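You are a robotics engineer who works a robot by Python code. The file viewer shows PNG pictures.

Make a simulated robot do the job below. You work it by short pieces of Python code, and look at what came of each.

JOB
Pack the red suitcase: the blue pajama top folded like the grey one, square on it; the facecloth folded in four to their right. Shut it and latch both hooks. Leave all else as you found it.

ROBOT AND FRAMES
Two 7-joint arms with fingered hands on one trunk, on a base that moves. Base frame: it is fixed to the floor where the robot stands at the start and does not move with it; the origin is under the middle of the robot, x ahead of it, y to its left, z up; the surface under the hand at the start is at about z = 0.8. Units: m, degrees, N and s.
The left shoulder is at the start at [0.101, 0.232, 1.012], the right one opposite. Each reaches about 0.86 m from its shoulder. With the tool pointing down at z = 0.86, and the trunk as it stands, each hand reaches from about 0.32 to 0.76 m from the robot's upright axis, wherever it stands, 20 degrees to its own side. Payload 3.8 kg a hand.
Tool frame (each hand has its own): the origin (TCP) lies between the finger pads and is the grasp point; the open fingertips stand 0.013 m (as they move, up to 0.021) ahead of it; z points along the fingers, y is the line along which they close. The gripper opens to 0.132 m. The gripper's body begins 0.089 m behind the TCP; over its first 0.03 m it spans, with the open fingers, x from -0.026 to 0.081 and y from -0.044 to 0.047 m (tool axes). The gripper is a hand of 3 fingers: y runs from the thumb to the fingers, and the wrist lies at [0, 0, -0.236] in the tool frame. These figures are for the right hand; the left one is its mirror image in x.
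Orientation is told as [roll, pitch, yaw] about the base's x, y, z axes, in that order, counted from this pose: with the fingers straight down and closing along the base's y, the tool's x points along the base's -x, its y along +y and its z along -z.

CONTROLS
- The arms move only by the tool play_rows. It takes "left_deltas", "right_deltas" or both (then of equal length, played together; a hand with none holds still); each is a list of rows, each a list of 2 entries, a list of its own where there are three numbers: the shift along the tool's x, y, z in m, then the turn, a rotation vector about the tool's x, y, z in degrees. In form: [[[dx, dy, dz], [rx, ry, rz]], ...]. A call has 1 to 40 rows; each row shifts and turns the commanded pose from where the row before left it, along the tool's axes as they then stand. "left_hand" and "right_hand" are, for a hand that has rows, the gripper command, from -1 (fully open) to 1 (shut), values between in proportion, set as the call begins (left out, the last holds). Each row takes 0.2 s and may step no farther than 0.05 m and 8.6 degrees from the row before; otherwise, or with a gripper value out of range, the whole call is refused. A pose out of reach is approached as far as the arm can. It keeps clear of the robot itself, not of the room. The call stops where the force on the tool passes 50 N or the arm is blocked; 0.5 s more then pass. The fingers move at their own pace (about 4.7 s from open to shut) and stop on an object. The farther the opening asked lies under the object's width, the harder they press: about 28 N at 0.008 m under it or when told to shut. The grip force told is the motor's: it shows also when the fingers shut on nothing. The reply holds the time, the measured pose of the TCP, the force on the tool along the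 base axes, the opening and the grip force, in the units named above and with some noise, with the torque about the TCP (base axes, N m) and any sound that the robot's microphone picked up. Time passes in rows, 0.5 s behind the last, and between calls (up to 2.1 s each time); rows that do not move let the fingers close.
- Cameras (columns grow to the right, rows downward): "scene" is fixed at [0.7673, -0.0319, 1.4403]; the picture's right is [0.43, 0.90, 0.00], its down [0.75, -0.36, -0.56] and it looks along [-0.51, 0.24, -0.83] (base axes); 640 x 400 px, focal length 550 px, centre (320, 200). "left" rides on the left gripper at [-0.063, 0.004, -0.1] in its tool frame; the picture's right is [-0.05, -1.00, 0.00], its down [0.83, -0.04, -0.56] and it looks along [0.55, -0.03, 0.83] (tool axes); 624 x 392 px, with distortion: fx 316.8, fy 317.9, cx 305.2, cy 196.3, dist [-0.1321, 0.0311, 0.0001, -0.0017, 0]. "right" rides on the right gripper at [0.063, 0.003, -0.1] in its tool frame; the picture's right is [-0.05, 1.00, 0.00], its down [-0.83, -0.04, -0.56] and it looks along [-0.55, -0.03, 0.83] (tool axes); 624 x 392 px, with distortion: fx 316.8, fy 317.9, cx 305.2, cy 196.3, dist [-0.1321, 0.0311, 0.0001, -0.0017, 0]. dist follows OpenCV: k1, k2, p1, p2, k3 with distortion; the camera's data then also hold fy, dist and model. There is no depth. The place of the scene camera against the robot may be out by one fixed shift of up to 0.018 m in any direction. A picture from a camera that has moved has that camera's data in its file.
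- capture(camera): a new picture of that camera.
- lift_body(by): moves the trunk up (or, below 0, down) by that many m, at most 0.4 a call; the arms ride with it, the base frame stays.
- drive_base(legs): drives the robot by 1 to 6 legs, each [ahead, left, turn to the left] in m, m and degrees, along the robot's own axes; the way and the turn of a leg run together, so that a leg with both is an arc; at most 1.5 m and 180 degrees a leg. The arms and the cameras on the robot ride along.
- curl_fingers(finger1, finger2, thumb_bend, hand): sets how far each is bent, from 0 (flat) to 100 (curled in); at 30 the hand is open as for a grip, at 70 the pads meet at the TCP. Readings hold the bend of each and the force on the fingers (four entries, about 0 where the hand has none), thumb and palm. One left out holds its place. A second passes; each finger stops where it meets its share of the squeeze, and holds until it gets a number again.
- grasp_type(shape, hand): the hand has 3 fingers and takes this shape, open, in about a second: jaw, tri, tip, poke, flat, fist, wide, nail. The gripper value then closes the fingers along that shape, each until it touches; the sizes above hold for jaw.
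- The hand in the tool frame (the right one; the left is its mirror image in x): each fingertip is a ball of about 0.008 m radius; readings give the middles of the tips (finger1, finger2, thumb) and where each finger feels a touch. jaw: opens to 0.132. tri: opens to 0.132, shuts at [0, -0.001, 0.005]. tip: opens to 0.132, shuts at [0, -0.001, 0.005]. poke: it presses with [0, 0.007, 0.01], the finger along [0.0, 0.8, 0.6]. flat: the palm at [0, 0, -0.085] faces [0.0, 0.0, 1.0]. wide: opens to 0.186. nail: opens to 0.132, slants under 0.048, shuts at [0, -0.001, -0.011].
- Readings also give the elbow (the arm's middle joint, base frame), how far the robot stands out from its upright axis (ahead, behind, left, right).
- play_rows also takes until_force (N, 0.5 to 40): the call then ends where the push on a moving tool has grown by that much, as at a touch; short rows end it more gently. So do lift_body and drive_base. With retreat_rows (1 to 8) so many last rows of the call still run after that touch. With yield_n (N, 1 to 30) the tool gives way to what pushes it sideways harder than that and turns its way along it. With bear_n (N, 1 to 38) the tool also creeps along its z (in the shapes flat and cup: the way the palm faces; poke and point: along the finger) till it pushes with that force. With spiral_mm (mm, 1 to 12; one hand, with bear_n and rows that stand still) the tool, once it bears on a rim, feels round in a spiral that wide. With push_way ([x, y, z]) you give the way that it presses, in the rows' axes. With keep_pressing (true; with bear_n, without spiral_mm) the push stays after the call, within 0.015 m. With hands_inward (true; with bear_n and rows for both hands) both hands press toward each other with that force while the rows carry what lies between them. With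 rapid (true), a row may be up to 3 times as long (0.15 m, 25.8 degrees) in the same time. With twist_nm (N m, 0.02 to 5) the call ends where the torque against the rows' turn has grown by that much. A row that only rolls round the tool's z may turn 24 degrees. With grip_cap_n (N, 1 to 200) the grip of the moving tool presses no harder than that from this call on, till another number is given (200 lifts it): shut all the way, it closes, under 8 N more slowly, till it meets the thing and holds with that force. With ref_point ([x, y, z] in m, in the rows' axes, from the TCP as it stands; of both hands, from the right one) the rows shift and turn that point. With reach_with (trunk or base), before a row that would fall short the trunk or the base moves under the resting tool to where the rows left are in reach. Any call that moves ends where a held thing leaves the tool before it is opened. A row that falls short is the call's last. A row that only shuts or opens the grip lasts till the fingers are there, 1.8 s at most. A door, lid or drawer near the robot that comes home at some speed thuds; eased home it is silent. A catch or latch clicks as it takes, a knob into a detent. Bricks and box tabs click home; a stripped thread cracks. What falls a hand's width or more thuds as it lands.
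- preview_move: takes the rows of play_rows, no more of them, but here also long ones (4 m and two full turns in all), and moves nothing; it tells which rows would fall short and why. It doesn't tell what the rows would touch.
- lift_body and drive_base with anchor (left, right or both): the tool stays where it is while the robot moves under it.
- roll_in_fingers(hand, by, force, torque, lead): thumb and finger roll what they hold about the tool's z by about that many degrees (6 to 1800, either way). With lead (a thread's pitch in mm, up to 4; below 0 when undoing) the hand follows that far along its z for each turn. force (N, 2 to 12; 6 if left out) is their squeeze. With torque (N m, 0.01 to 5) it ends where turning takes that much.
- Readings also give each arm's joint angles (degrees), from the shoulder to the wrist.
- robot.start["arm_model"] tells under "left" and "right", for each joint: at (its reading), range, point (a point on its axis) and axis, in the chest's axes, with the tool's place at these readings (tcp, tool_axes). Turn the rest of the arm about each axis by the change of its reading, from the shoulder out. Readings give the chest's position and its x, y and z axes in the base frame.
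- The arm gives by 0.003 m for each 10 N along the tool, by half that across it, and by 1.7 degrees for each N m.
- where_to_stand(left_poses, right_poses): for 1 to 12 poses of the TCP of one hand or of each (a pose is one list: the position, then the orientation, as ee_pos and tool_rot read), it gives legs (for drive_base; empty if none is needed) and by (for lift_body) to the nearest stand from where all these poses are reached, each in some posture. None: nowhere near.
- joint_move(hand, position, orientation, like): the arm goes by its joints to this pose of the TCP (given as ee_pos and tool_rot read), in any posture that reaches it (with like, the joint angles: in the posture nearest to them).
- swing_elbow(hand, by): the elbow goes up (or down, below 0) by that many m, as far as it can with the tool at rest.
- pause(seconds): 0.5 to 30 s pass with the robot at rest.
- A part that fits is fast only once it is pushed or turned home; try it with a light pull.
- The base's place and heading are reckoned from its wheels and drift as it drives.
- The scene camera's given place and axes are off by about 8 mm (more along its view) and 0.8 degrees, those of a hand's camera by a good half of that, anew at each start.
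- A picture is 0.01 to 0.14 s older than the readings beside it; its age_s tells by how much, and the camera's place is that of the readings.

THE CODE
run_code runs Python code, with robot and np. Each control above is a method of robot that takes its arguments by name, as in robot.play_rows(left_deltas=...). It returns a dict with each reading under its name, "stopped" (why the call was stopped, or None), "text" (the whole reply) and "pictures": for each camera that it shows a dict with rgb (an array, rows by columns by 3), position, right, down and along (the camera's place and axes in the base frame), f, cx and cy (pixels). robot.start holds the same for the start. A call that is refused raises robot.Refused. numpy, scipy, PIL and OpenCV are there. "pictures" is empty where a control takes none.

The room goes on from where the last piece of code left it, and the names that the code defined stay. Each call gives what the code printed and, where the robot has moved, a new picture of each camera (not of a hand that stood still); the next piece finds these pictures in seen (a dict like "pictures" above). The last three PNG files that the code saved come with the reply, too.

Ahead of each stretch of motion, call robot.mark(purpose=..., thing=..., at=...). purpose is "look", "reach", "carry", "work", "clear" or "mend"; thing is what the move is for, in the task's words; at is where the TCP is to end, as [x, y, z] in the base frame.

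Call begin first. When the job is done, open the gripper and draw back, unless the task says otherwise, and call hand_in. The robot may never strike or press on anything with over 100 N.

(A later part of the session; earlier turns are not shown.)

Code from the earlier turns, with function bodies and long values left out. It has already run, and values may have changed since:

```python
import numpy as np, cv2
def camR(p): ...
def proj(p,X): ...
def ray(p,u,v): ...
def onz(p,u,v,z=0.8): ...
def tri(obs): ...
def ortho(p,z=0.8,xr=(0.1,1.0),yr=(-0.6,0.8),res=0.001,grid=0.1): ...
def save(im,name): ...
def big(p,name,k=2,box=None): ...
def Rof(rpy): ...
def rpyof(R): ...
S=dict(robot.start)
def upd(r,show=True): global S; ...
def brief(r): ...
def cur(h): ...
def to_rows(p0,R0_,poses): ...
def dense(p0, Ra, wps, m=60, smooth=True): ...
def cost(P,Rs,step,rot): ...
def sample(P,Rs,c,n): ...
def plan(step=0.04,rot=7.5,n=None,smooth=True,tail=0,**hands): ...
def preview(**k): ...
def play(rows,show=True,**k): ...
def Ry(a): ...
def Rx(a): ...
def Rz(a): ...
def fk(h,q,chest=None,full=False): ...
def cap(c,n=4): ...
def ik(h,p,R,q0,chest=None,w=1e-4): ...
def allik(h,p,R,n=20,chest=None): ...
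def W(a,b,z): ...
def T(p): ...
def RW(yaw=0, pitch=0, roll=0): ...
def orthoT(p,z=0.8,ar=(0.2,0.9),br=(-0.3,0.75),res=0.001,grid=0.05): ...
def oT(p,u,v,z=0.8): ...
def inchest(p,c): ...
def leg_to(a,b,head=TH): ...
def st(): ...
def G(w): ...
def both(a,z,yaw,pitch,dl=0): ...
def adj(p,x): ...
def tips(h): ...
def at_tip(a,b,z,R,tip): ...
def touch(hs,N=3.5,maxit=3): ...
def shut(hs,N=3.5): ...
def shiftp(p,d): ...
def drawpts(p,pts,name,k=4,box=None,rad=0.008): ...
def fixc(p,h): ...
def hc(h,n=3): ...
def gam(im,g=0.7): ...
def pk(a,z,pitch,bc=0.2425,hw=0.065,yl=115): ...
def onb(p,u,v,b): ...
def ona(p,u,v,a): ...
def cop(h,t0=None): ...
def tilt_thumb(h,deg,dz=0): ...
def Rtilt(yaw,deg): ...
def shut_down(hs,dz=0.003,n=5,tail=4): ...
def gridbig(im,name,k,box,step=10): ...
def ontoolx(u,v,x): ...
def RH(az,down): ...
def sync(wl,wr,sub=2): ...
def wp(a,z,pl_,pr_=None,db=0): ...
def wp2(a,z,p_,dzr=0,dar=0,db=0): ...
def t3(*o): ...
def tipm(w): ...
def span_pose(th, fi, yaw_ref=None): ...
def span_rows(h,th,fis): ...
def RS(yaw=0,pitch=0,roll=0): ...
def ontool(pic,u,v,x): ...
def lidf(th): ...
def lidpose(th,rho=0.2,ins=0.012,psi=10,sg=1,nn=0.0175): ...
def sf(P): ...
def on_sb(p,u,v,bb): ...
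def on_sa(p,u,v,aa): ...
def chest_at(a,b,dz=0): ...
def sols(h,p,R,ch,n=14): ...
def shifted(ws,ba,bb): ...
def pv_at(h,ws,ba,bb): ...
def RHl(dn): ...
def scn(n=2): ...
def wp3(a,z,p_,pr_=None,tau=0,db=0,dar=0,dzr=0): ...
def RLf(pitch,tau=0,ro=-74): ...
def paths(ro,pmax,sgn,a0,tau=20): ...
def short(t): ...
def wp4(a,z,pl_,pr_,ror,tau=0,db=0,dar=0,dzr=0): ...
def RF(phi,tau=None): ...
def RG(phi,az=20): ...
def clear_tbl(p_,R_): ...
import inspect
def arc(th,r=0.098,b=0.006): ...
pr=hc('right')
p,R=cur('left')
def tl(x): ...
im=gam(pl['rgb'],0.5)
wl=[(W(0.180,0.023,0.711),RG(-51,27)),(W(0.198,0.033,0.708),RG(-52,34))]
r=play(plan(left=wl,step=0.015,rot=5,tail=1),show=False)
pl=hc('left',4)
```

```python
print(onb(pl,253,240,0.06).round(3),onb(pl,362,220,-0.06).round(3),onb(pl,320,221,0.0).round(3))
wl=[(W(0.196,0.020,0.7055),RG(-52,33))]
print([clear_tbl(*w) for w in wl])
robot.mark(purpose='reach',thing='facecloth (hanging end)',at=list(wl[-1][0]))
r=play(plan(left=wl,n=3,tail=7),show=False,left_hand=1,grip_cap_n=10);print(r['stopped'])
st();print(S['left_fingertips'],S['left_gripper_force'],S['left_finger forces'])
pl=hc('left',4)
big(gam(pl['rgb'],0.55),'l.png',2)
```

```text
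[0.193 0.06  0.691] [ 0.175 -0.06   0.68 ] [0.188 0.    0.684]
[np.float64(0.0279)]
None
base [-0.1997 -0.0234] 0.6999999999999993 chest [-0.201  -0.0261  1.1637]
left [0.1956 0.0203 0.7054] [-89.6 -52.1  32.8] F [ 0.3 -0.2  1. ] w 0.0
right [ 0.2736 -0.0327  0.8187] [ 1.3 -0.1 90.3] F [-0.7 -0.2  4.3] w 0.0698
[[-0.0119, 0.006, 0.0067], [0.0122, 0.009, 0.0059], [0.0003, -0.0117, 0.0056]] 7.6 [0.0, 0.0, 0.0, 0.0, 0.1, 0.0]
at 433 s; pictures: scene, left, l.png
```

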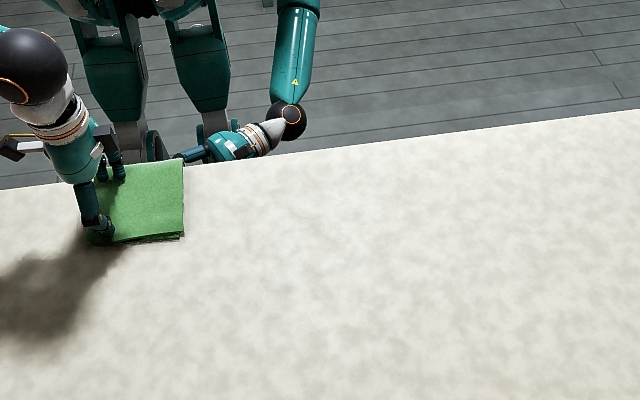

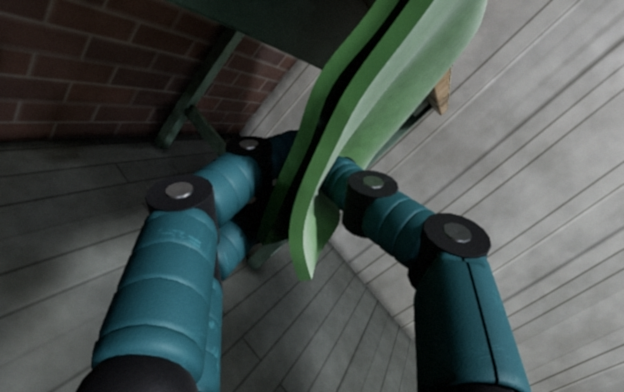

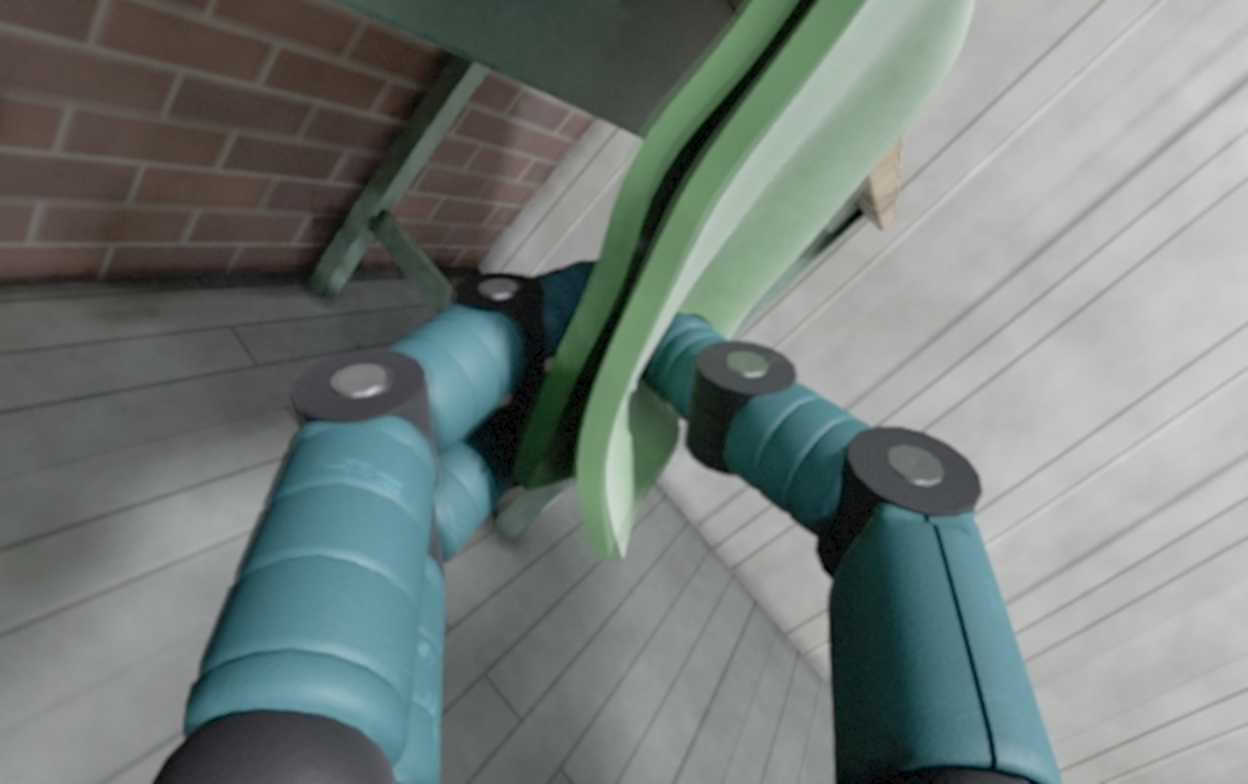

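```python
def RQ(phi,tau=0,psi=14): return RF(phi,tau)@Ry(-psi)
bb=0.02
sw=[(arc(-55,0.100,bb),RG(-46,24)),(arc(-28,0.100,bb),RG(-27,14)@Ry(-4)),(arc(0,0.101,bb),RQ(0)),(arc(30,0.101,bb),RQ(30)),(arc(62,0.102,bb),RQ(62))]
sw2=[(arc(92,0.102,bb),RQ(90)),(W(0.275,bb,0.880),RQ(126,12)),(W(0.312,bb,0.845),RQ(158,22))]
print([clear_tbl(*w) for w in sw+sw2])
print(robot.preview_move(**plan(left=sw+sw2,step=0.06,rot=15,smooth=False))['text'].split('\n')[0])
rows=plan(left=sw,step=0.02,rot=7)
pv=robot.preview_move(**rows)['text'].split('\n')[0];print(len(rows['left_deltas']),pv)
if pv.startswith('every'):
    robot.mark(purpose='work',thing='facecloth (second fold)',at=list(sw[-1][0]))
    r=play(rows,show=False);print(r['stopped']);st()
    pl=hc('left',3);pr=hc('right',3);ps=scn()
    big(gam(pl['rgb'],0.6),'l.png',2);big(gam(pr['rgb'],0.7),'r.png',2);big(ps,'s.png',4,(40,80,300,260))
```

```text
[np.float64(0.0327), np.float64(0.0398), np.float64(0.046), np.float64(0.051), np.float64(0.0503), np.float64(0.046), np.float64(0.0425), np.float64(0.0068)]
every row is in reach
18 every row is in reach
None
base [-0.1997 -0.0234] 0.6999999999999993 chest [-0.2008 -0.0261  1.1637]
left [0.1694 0.0207 0.895 ] [-65.5  58.9  28. ] F [ 0.1 -1.1  0.9] w 0.0
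right [ 0.2736 -0.0327  0.8186] [ 1.3 -0.1 90.3] F [-0.7 -0.2  4.7] w 0.07
at 437 s; pictures: scene, left, l.png, r.png, s.png
```

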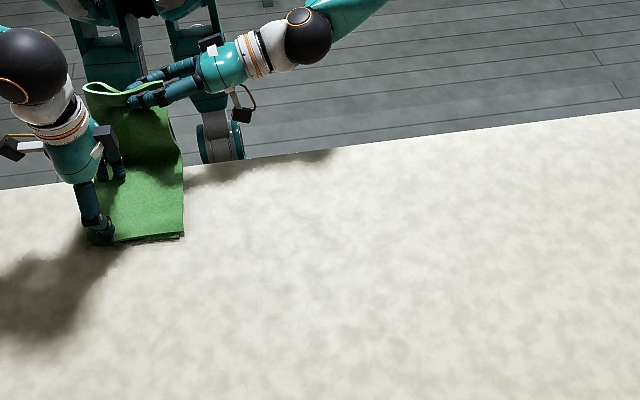

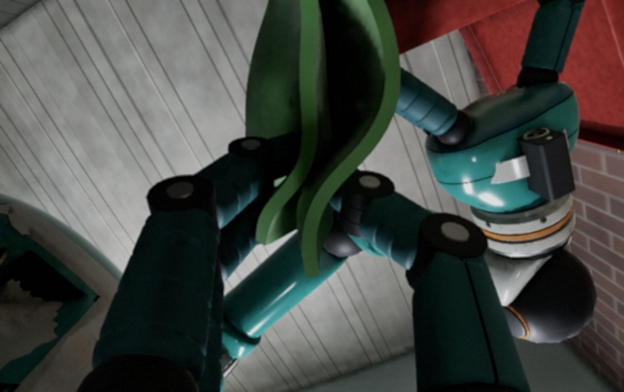

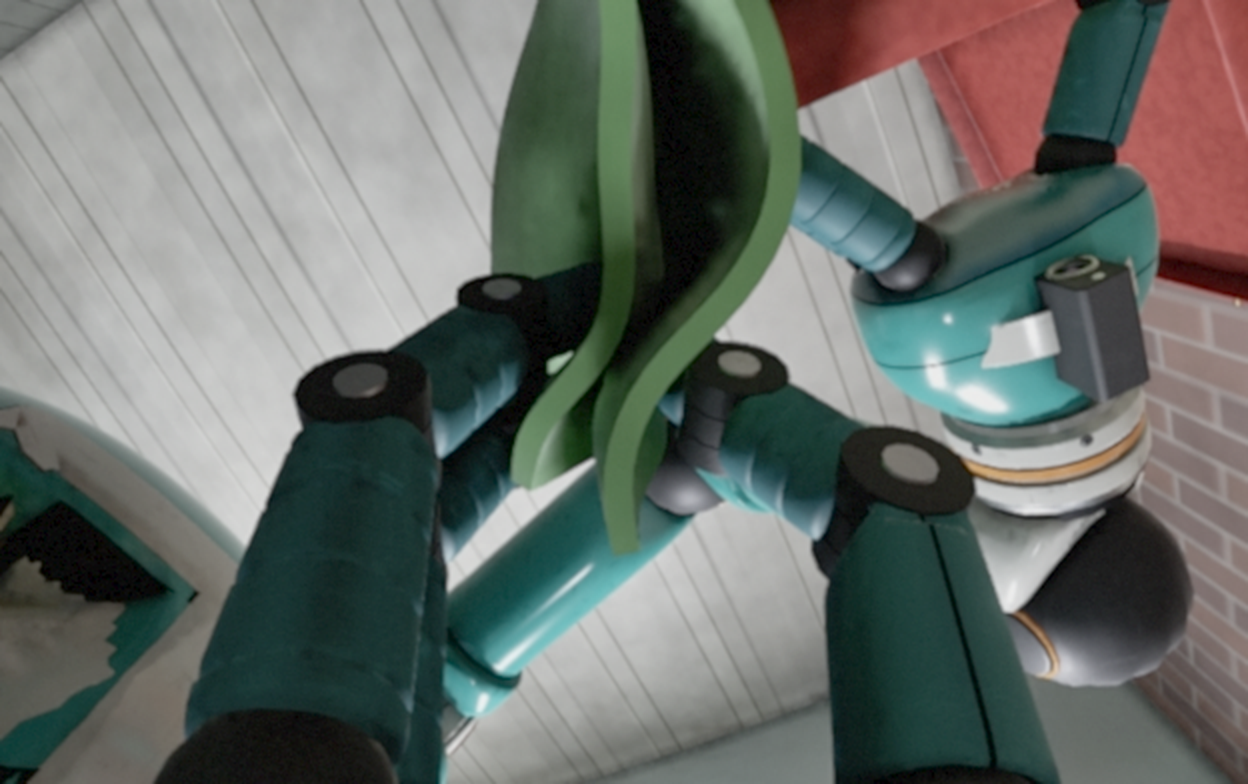

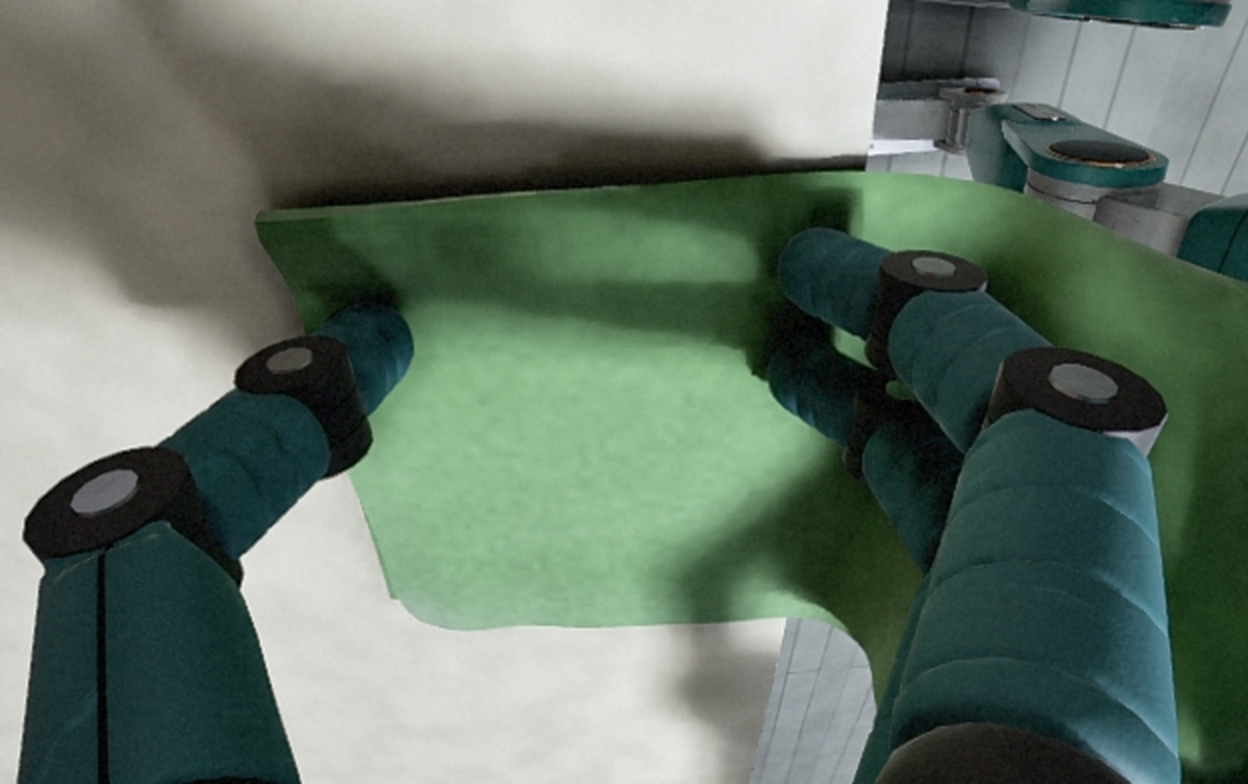

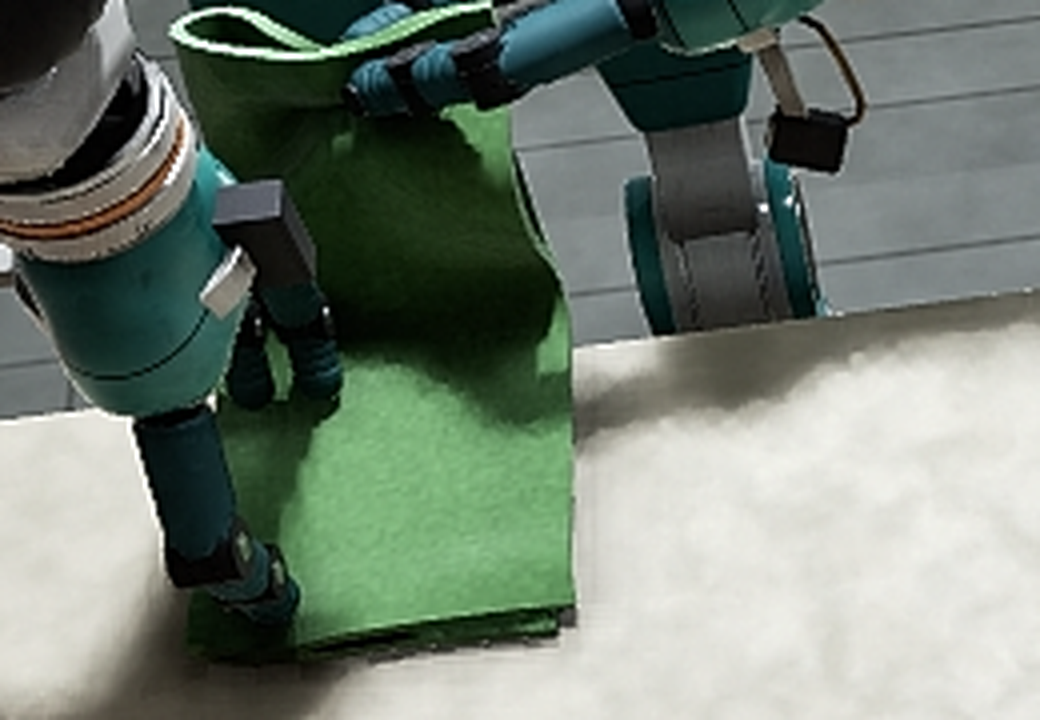

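```python
p,R=cur('right')
wr=[(p+W(0.003,-0.004,0.02),R),(W(0.285,-0.08,0.86),R),(W(0.29,-0.135,0.865),R)]
robot.mark(purpose='clear',thing='facecloth',at=list(wr[-1][0]))
pL,RL_=cur('left')
wl=[(arc(70,0.103,bb),RQ(69)),(arc(80,0.103,bb),RQ(78)),(arc(90,0.103,bb),RQ(88))]
rows=plan(right=wr,left=wl,step=0.02,rot=6)
pv=robot.preview_move(**rows)['text'].split('\n')[0];print(len(rows['left_deltas']),pv)
r=play(rows,show=False);print(r['stopped'])
wl=[(W(0.262,bb,0.892),RQ(118,10)),(W(0.298,bb,0.862),RQ(146,19))]
robot.mark(purpose='work',thing='facecloth (second fold)',at=list(wl[-1][0]))
r=play(plan(left=wl,step=0.015,rot=7),show=False);print(r['stopped']);st()
pl=hc('left',3);pr=hc('right',3);ps=scn()
big(gam(pl['rgb'],0.6),'l.png',2);big(gam(pr['rgb'],0.7),'r.png',2);big(ps,'s.png',4,(40,100,300,280))
```

```text
7 every row is in reach
None
None
base [-0.1997 -0.0234] 0.6999999999999993 chest [-0.2006 -0.0261  1.1638]
left [0.2974 0.0195 0.8614] [ 60.6  25.4 153.3] F [ 0.1 -1.4  0.1] w 0.0
right [ 0.2904 -0.1354  0.8634] [ 1.5 -0.1 90.3] F [-0.1  0.2 -0.3] w 0.0704
at 442 s; pictures: scene, right, left, l.png, r.png, s.png
```

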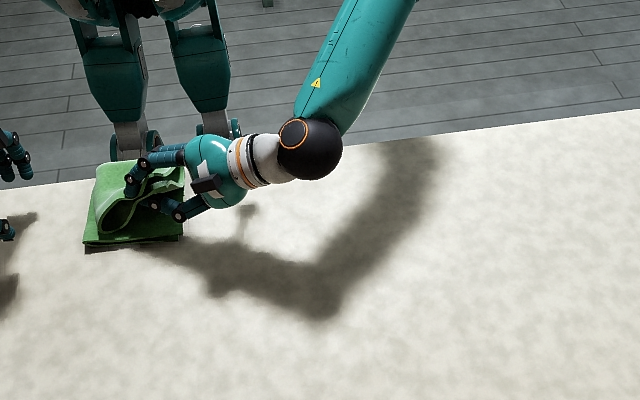

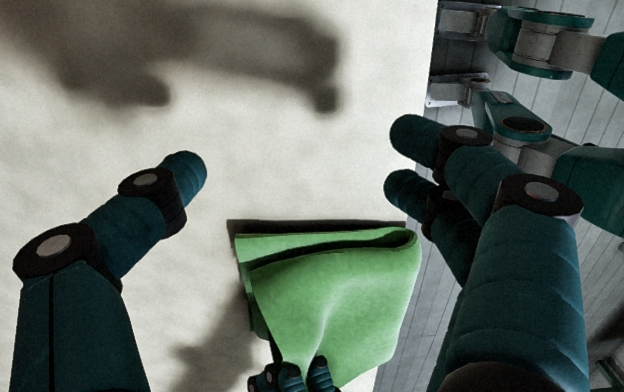

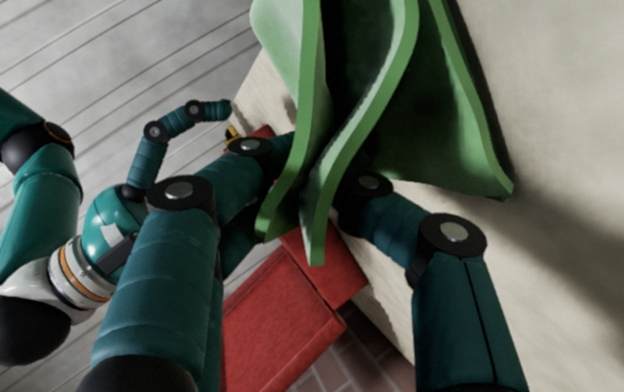

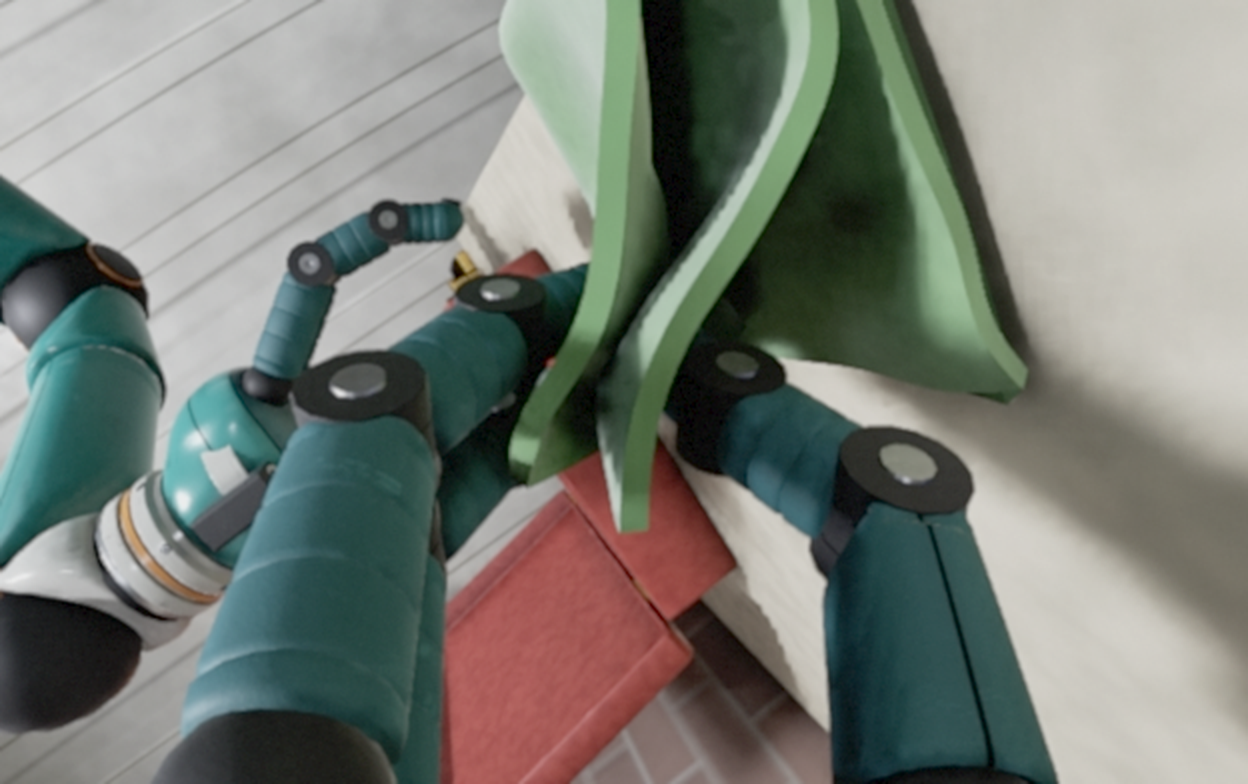

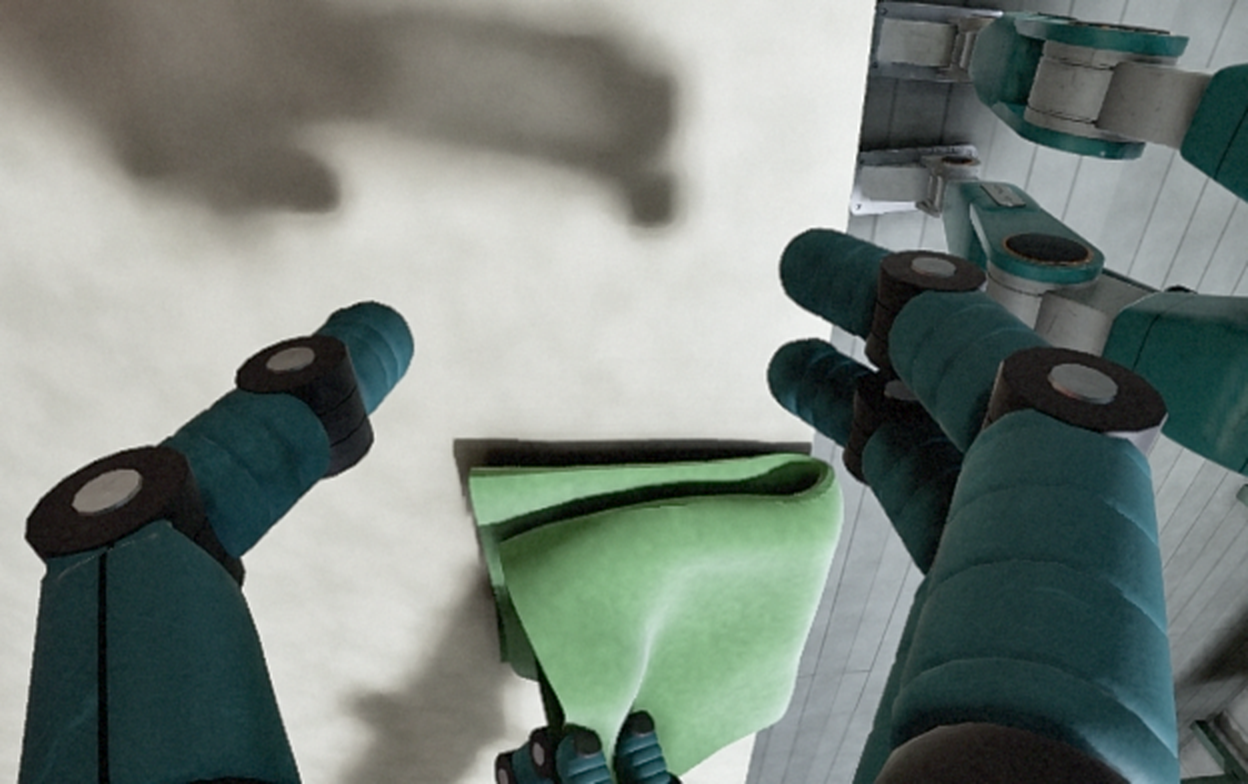

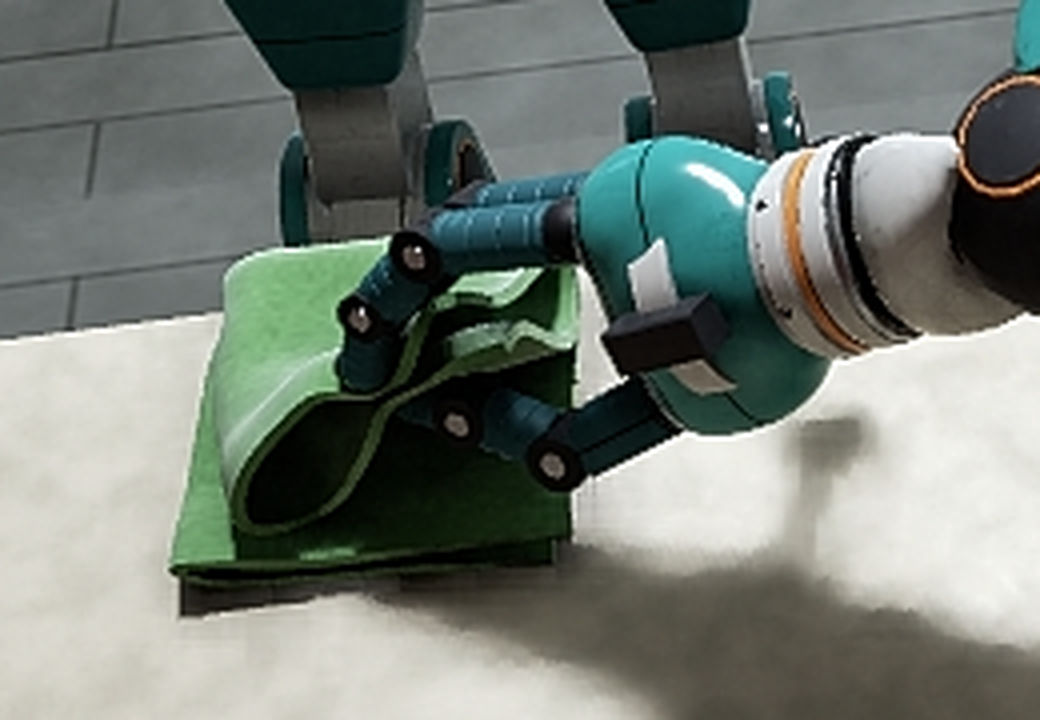

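```python
print('flap tube tip',t3((ps,40+238/4,100+515/4),(pr,250,272)))
print('lower tube tip',t3((ps,40+172/4,100+572/4),(pr,235,236)))
print('lower left top corner',oT(ps,40+570/4,100+541/4,0.809).round(4),oT(pl,511,190,0.807).round(4))
print('crease right',oT(pr,419,243,0.82).round(4))
print([T(t).round(4) for t in tips('left')])
p,R=cur('left')
print('flap corners', [onb(pl,317,265,b).round(3) for b in(0.055,)], onb(pl,260,240,0.05).round(3))
```

```text
flap tube tip (array([ 0.3248, -0.0404,  0.8243]), array([0.002, 0.002]))
lower tube tip (array([ 0.3336, -0.0634,  0.8133]), array([0.0004, 0.0004]))
lower left top corner [0.3406 0.0606 0.809 ] [0.3313 0.0514 0.807 ]
crease right [ 0.2168 -0.0551  0.82  ]
[array([0.2825, 0.0174, 0.8579]), array([0.302 , 0.008 , 0.8702]), array([0.3018, 0.0183, 0.8512])]
flap corners [array([0.305, 0.055, 0.879])] [0.292 0.05  0.887]
at 442 s; pictures: none, as the robot has not moved
```

```python
wl=[(W(0.306,0.008,0.859),RQ(152,19)),(W(0.313,0.011,0.850),RQ(158,22)),(W(0.315,0.016,0.843),RQ(162,24))]
robot.mark(purpose='work',thing='facecloth (second fold)',at=list(wl[-1][0]))
r=play(plan(left=wl,step=0.008,rot=5,tail=1),show=False);print(r['stopped']);st()
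pl=hc('left',3);pr=hc('right',3);ps=scn()
big(gam(pl['rgb'],0.6),'l.png',2);big(gam(pr['rgb'],0.7),'r.png',4,(190,190,470,392));big(gam(ps['rgb'],0.7),'s.png',6,(60,130,230,270))
```

```text
None
base [-0.1997 -0.0234] 0.6999999999999993 chest [-0.2008 -0.026   1.1638]
left [0.3152 0.0164 0.8432] [ 61.9  10.4 159.9] F [ 0.1 -0.9  0.4] w 0.0
right [ 0.2903 -0.1354  0.8634] [ 1.5 -0.1 90.3] F [-0.1  0.2  0. ] w 0.0704
at 443 s; pictures: scene, left, l.png, r.png, s.png
```

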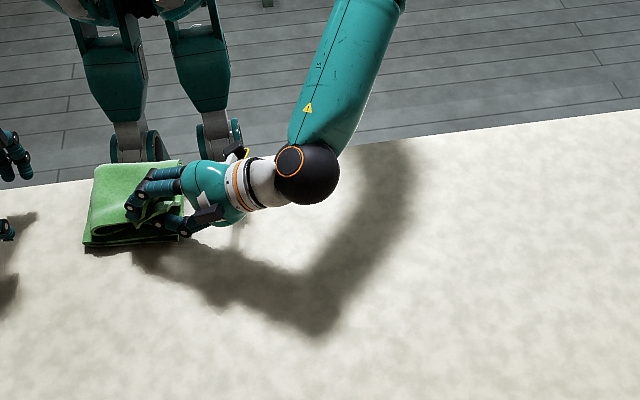

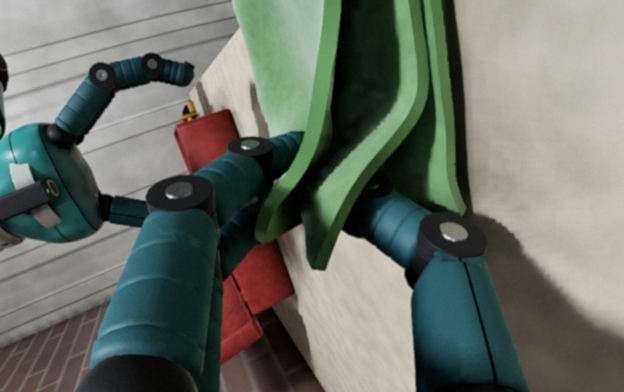

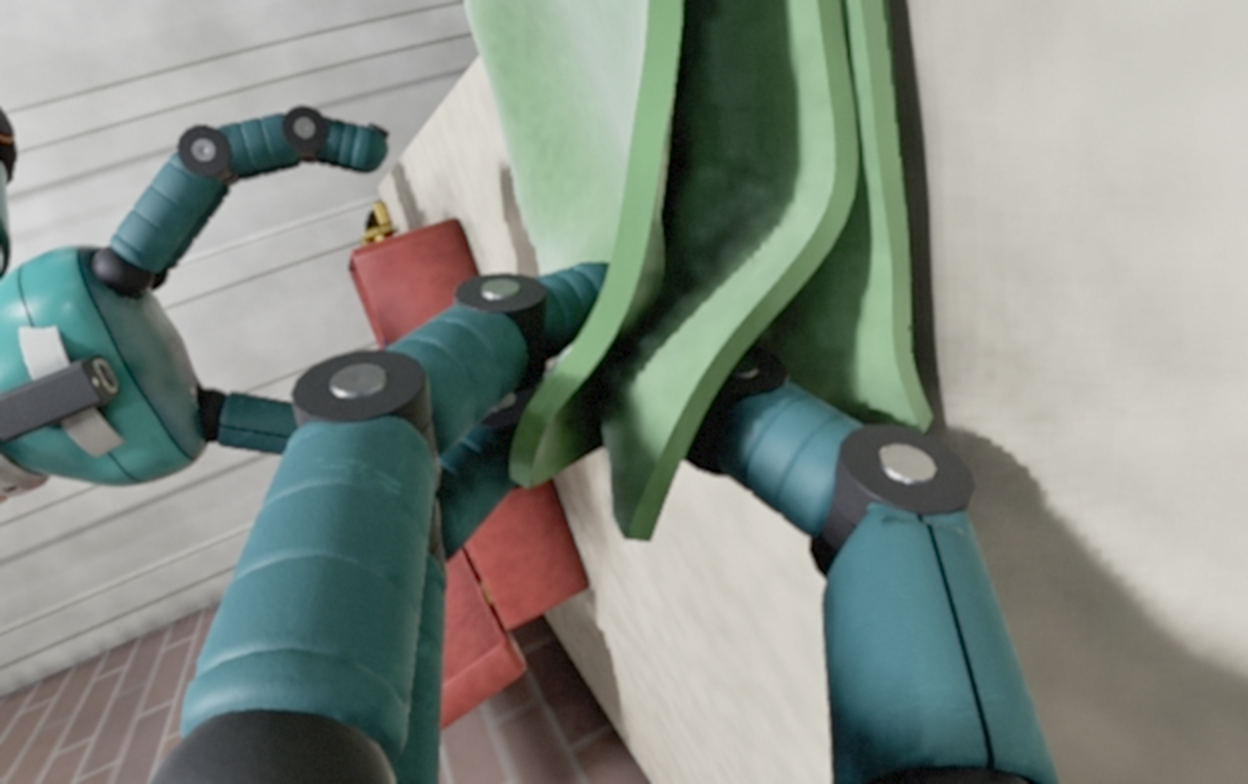

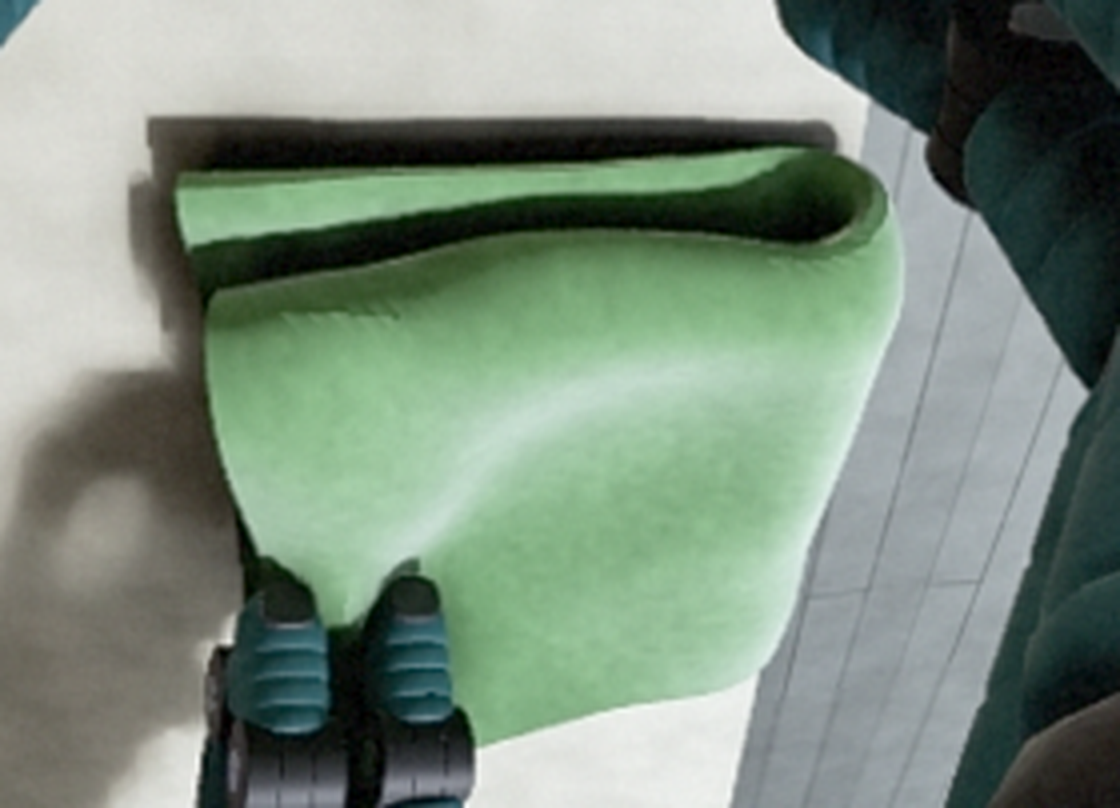

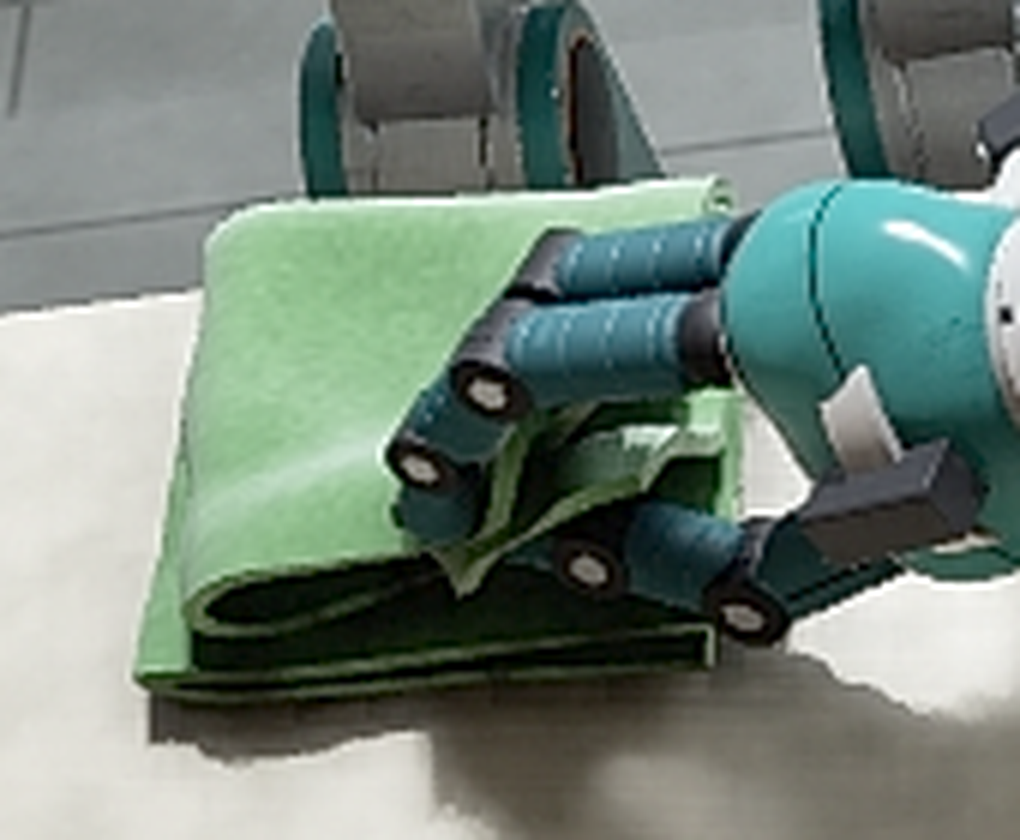

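```python
print('flap tube tip',t3((ps,60+185/6,130+608/6),(pr,242.5,265)))
print('lower tube tip',t3((ps,60+137/6,130+680/6),(pr,234.5,235)))
(pA,RA),wA=span_pose((0.317,-0.036,0.825),(0.243,-0.036,0.825));print(T(pA),wA)
wr=[(W(0.284,-0.07,0.866),RA),(pA+np.array([0,0,0.025]),RA),(pA+np.array([0,0,0.002]),RA)]
robot.mark(purpose='reach',thing='facecloth',at=list(pA))
r=play(plan(right=wr,step=0.018,rot=6,tail=1),show=False,right_hand=G(wA));print(r['stopped'])
touch(['right'],3);st();print([T(t).round(4) for t in tips('right')],cop('right'))
pl=hc('left',3);pr=hc('right',3);ps=scn()
big(gam(pr['rgb'],0.7),'r.png',2);big(gam(ps['rgb'],0.7),'s.png',6,(60,130,230,270))
```

```text
flap tube tip (array([ 0.328 , -0.0499,  0.8267]), array([0.0017, 0.0017]))
lower tube tip (array([ 0.3338, -0.0638,  0.8128]), array([0.0004, 0.0004]))
[ 0.2797 -0.036   0.8296] 0.056679764243614976
None
base [-0.1997 -0.0234] 0.6999999999999993 chest [-0.2009 -0.026   1.1638]
left [0.3152 0.0161 0.8434] [ 61.9  10.5 159.9] F [ 0.2 -1.3  0.2] w 0.0
right [ 0.2798 -0.0363  0.8301] [ 1.   0.  90.3] F [-0.4 -0.1  1.9] w 0.0571
[array([ 0.2433, -0.0491,  0.8259]), array([ 0.243 , -0.0248,  0.8255]), array([ 0.3179, -0.0357,  0.8254])] [ 0.026  -0.0384 -0.007 ]
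at 446 s; pictures: scene, right, r.png, s.png
```

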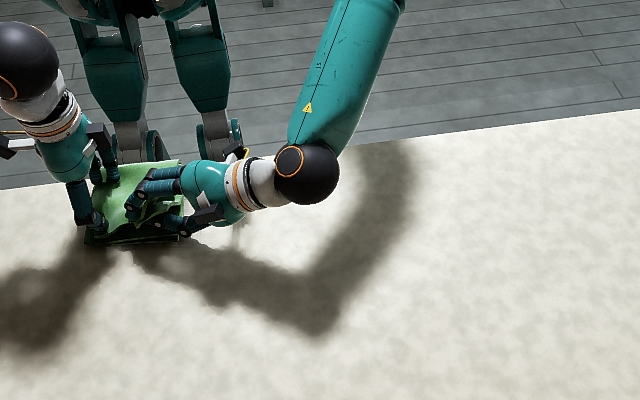

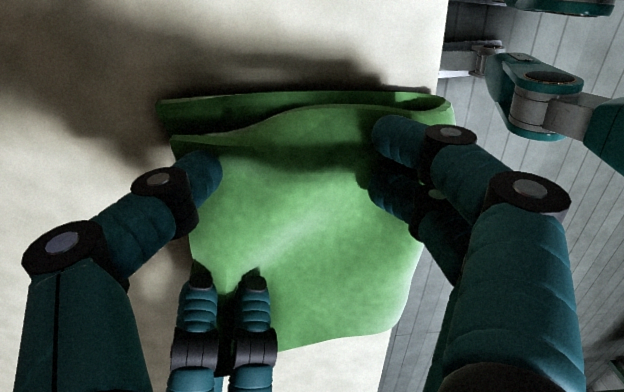

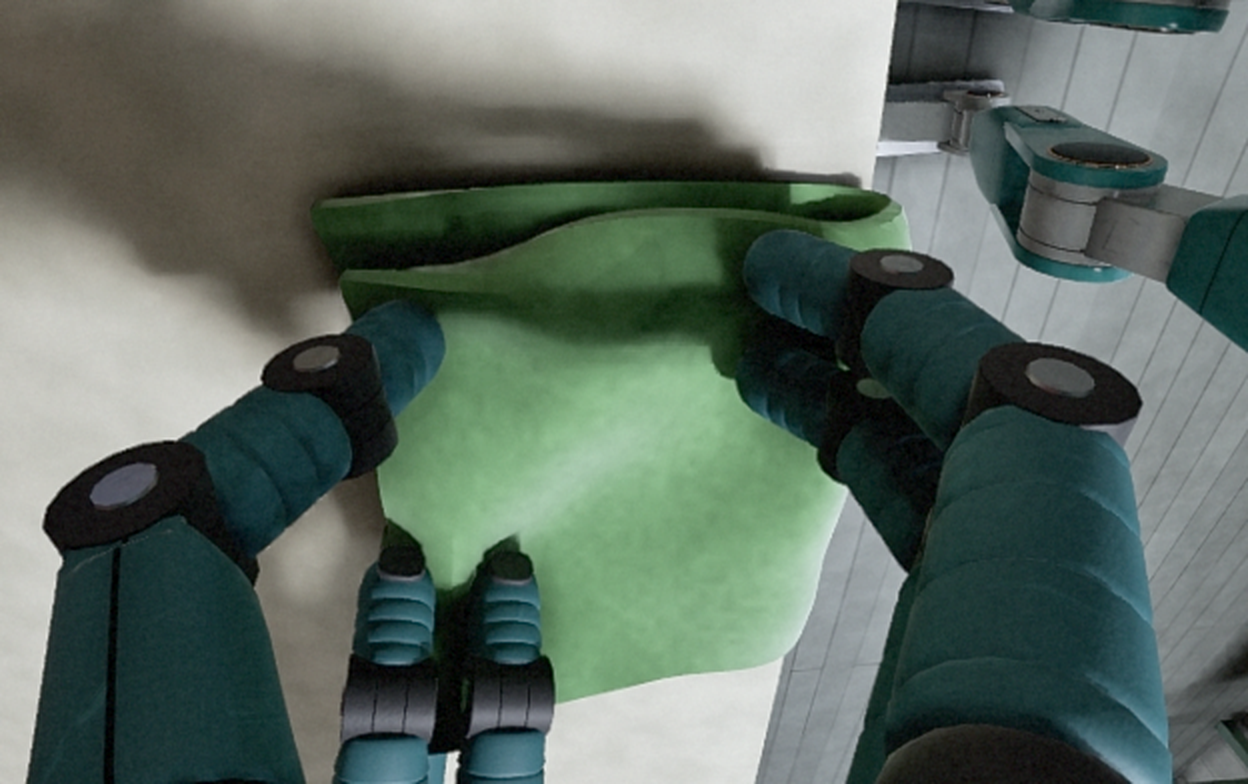

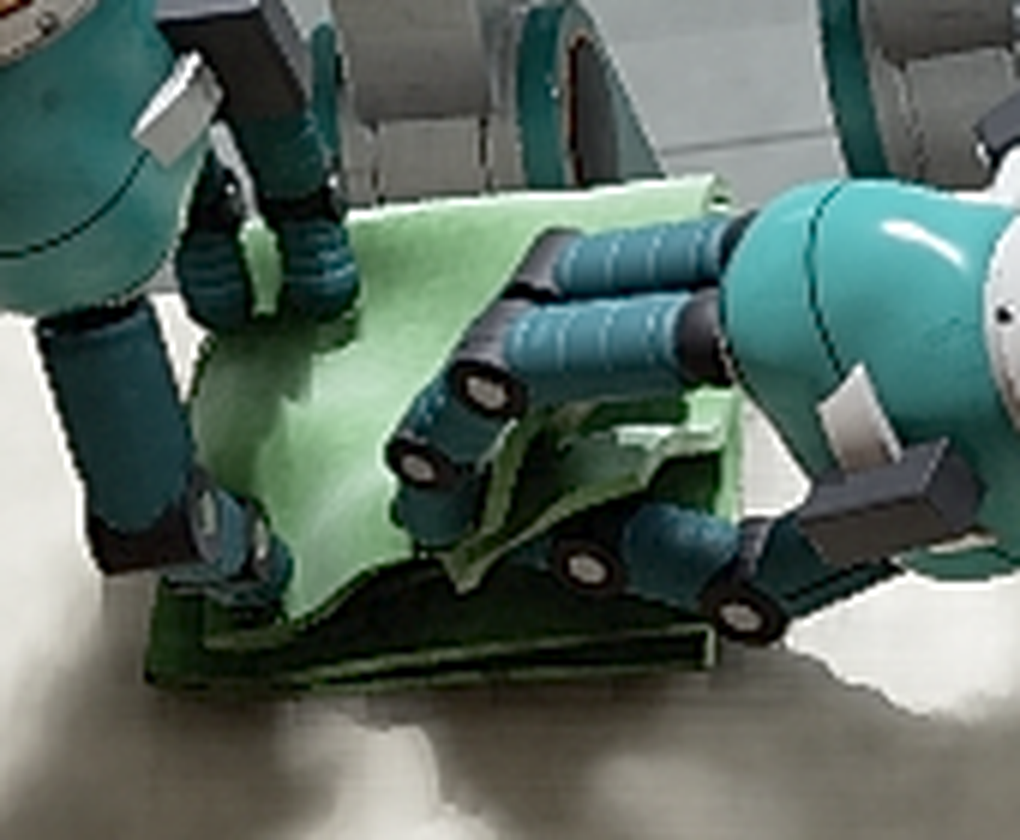

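```python
p,R=cur('right');pL,RL_=cur('left')
robot.mark(purpose='work',thing='facecloth (square the fold)',at=list(W(0.318,0.003,0.842)))
rows=sync([(pL,RL_),(W(0.318,0.003,0.8425),RL_),(W(0.318,0.003,0.8425),RL_)],[(p+W(0,-0.003,0.016),R),(p+W(0,-0.012,0.02),R),(p+W(0,-0.012,0.02),R)],sub=2)
r=play(rows,show=False);print(r['stopped']);st()
pl=hc('left',3);pr=hc('right',3);ps=scn()
big(gam(pr['rgb'],0.7),'r.png',2);big(gam(ps['rgb'],0.6),'s.png',6,(60,130,230,270))
```

```text
None
base [-0.1997 -0.0234] 0.6999999999999993 chest [-0.2008 -0.0259  1.1638]
left [0.3182 0.0033 0.8425] [ 61.9  10.5 159.9] F [ 0.1 -0.8  0.4] w 0.0
right [ 0.2796 -0.0477  0.849 ] [ 1.   0.  90.3] F [-0.2  0.3 -0.1] w 0.0572
at 448 s; pictures: scene, right, left, r.png, s.png
```

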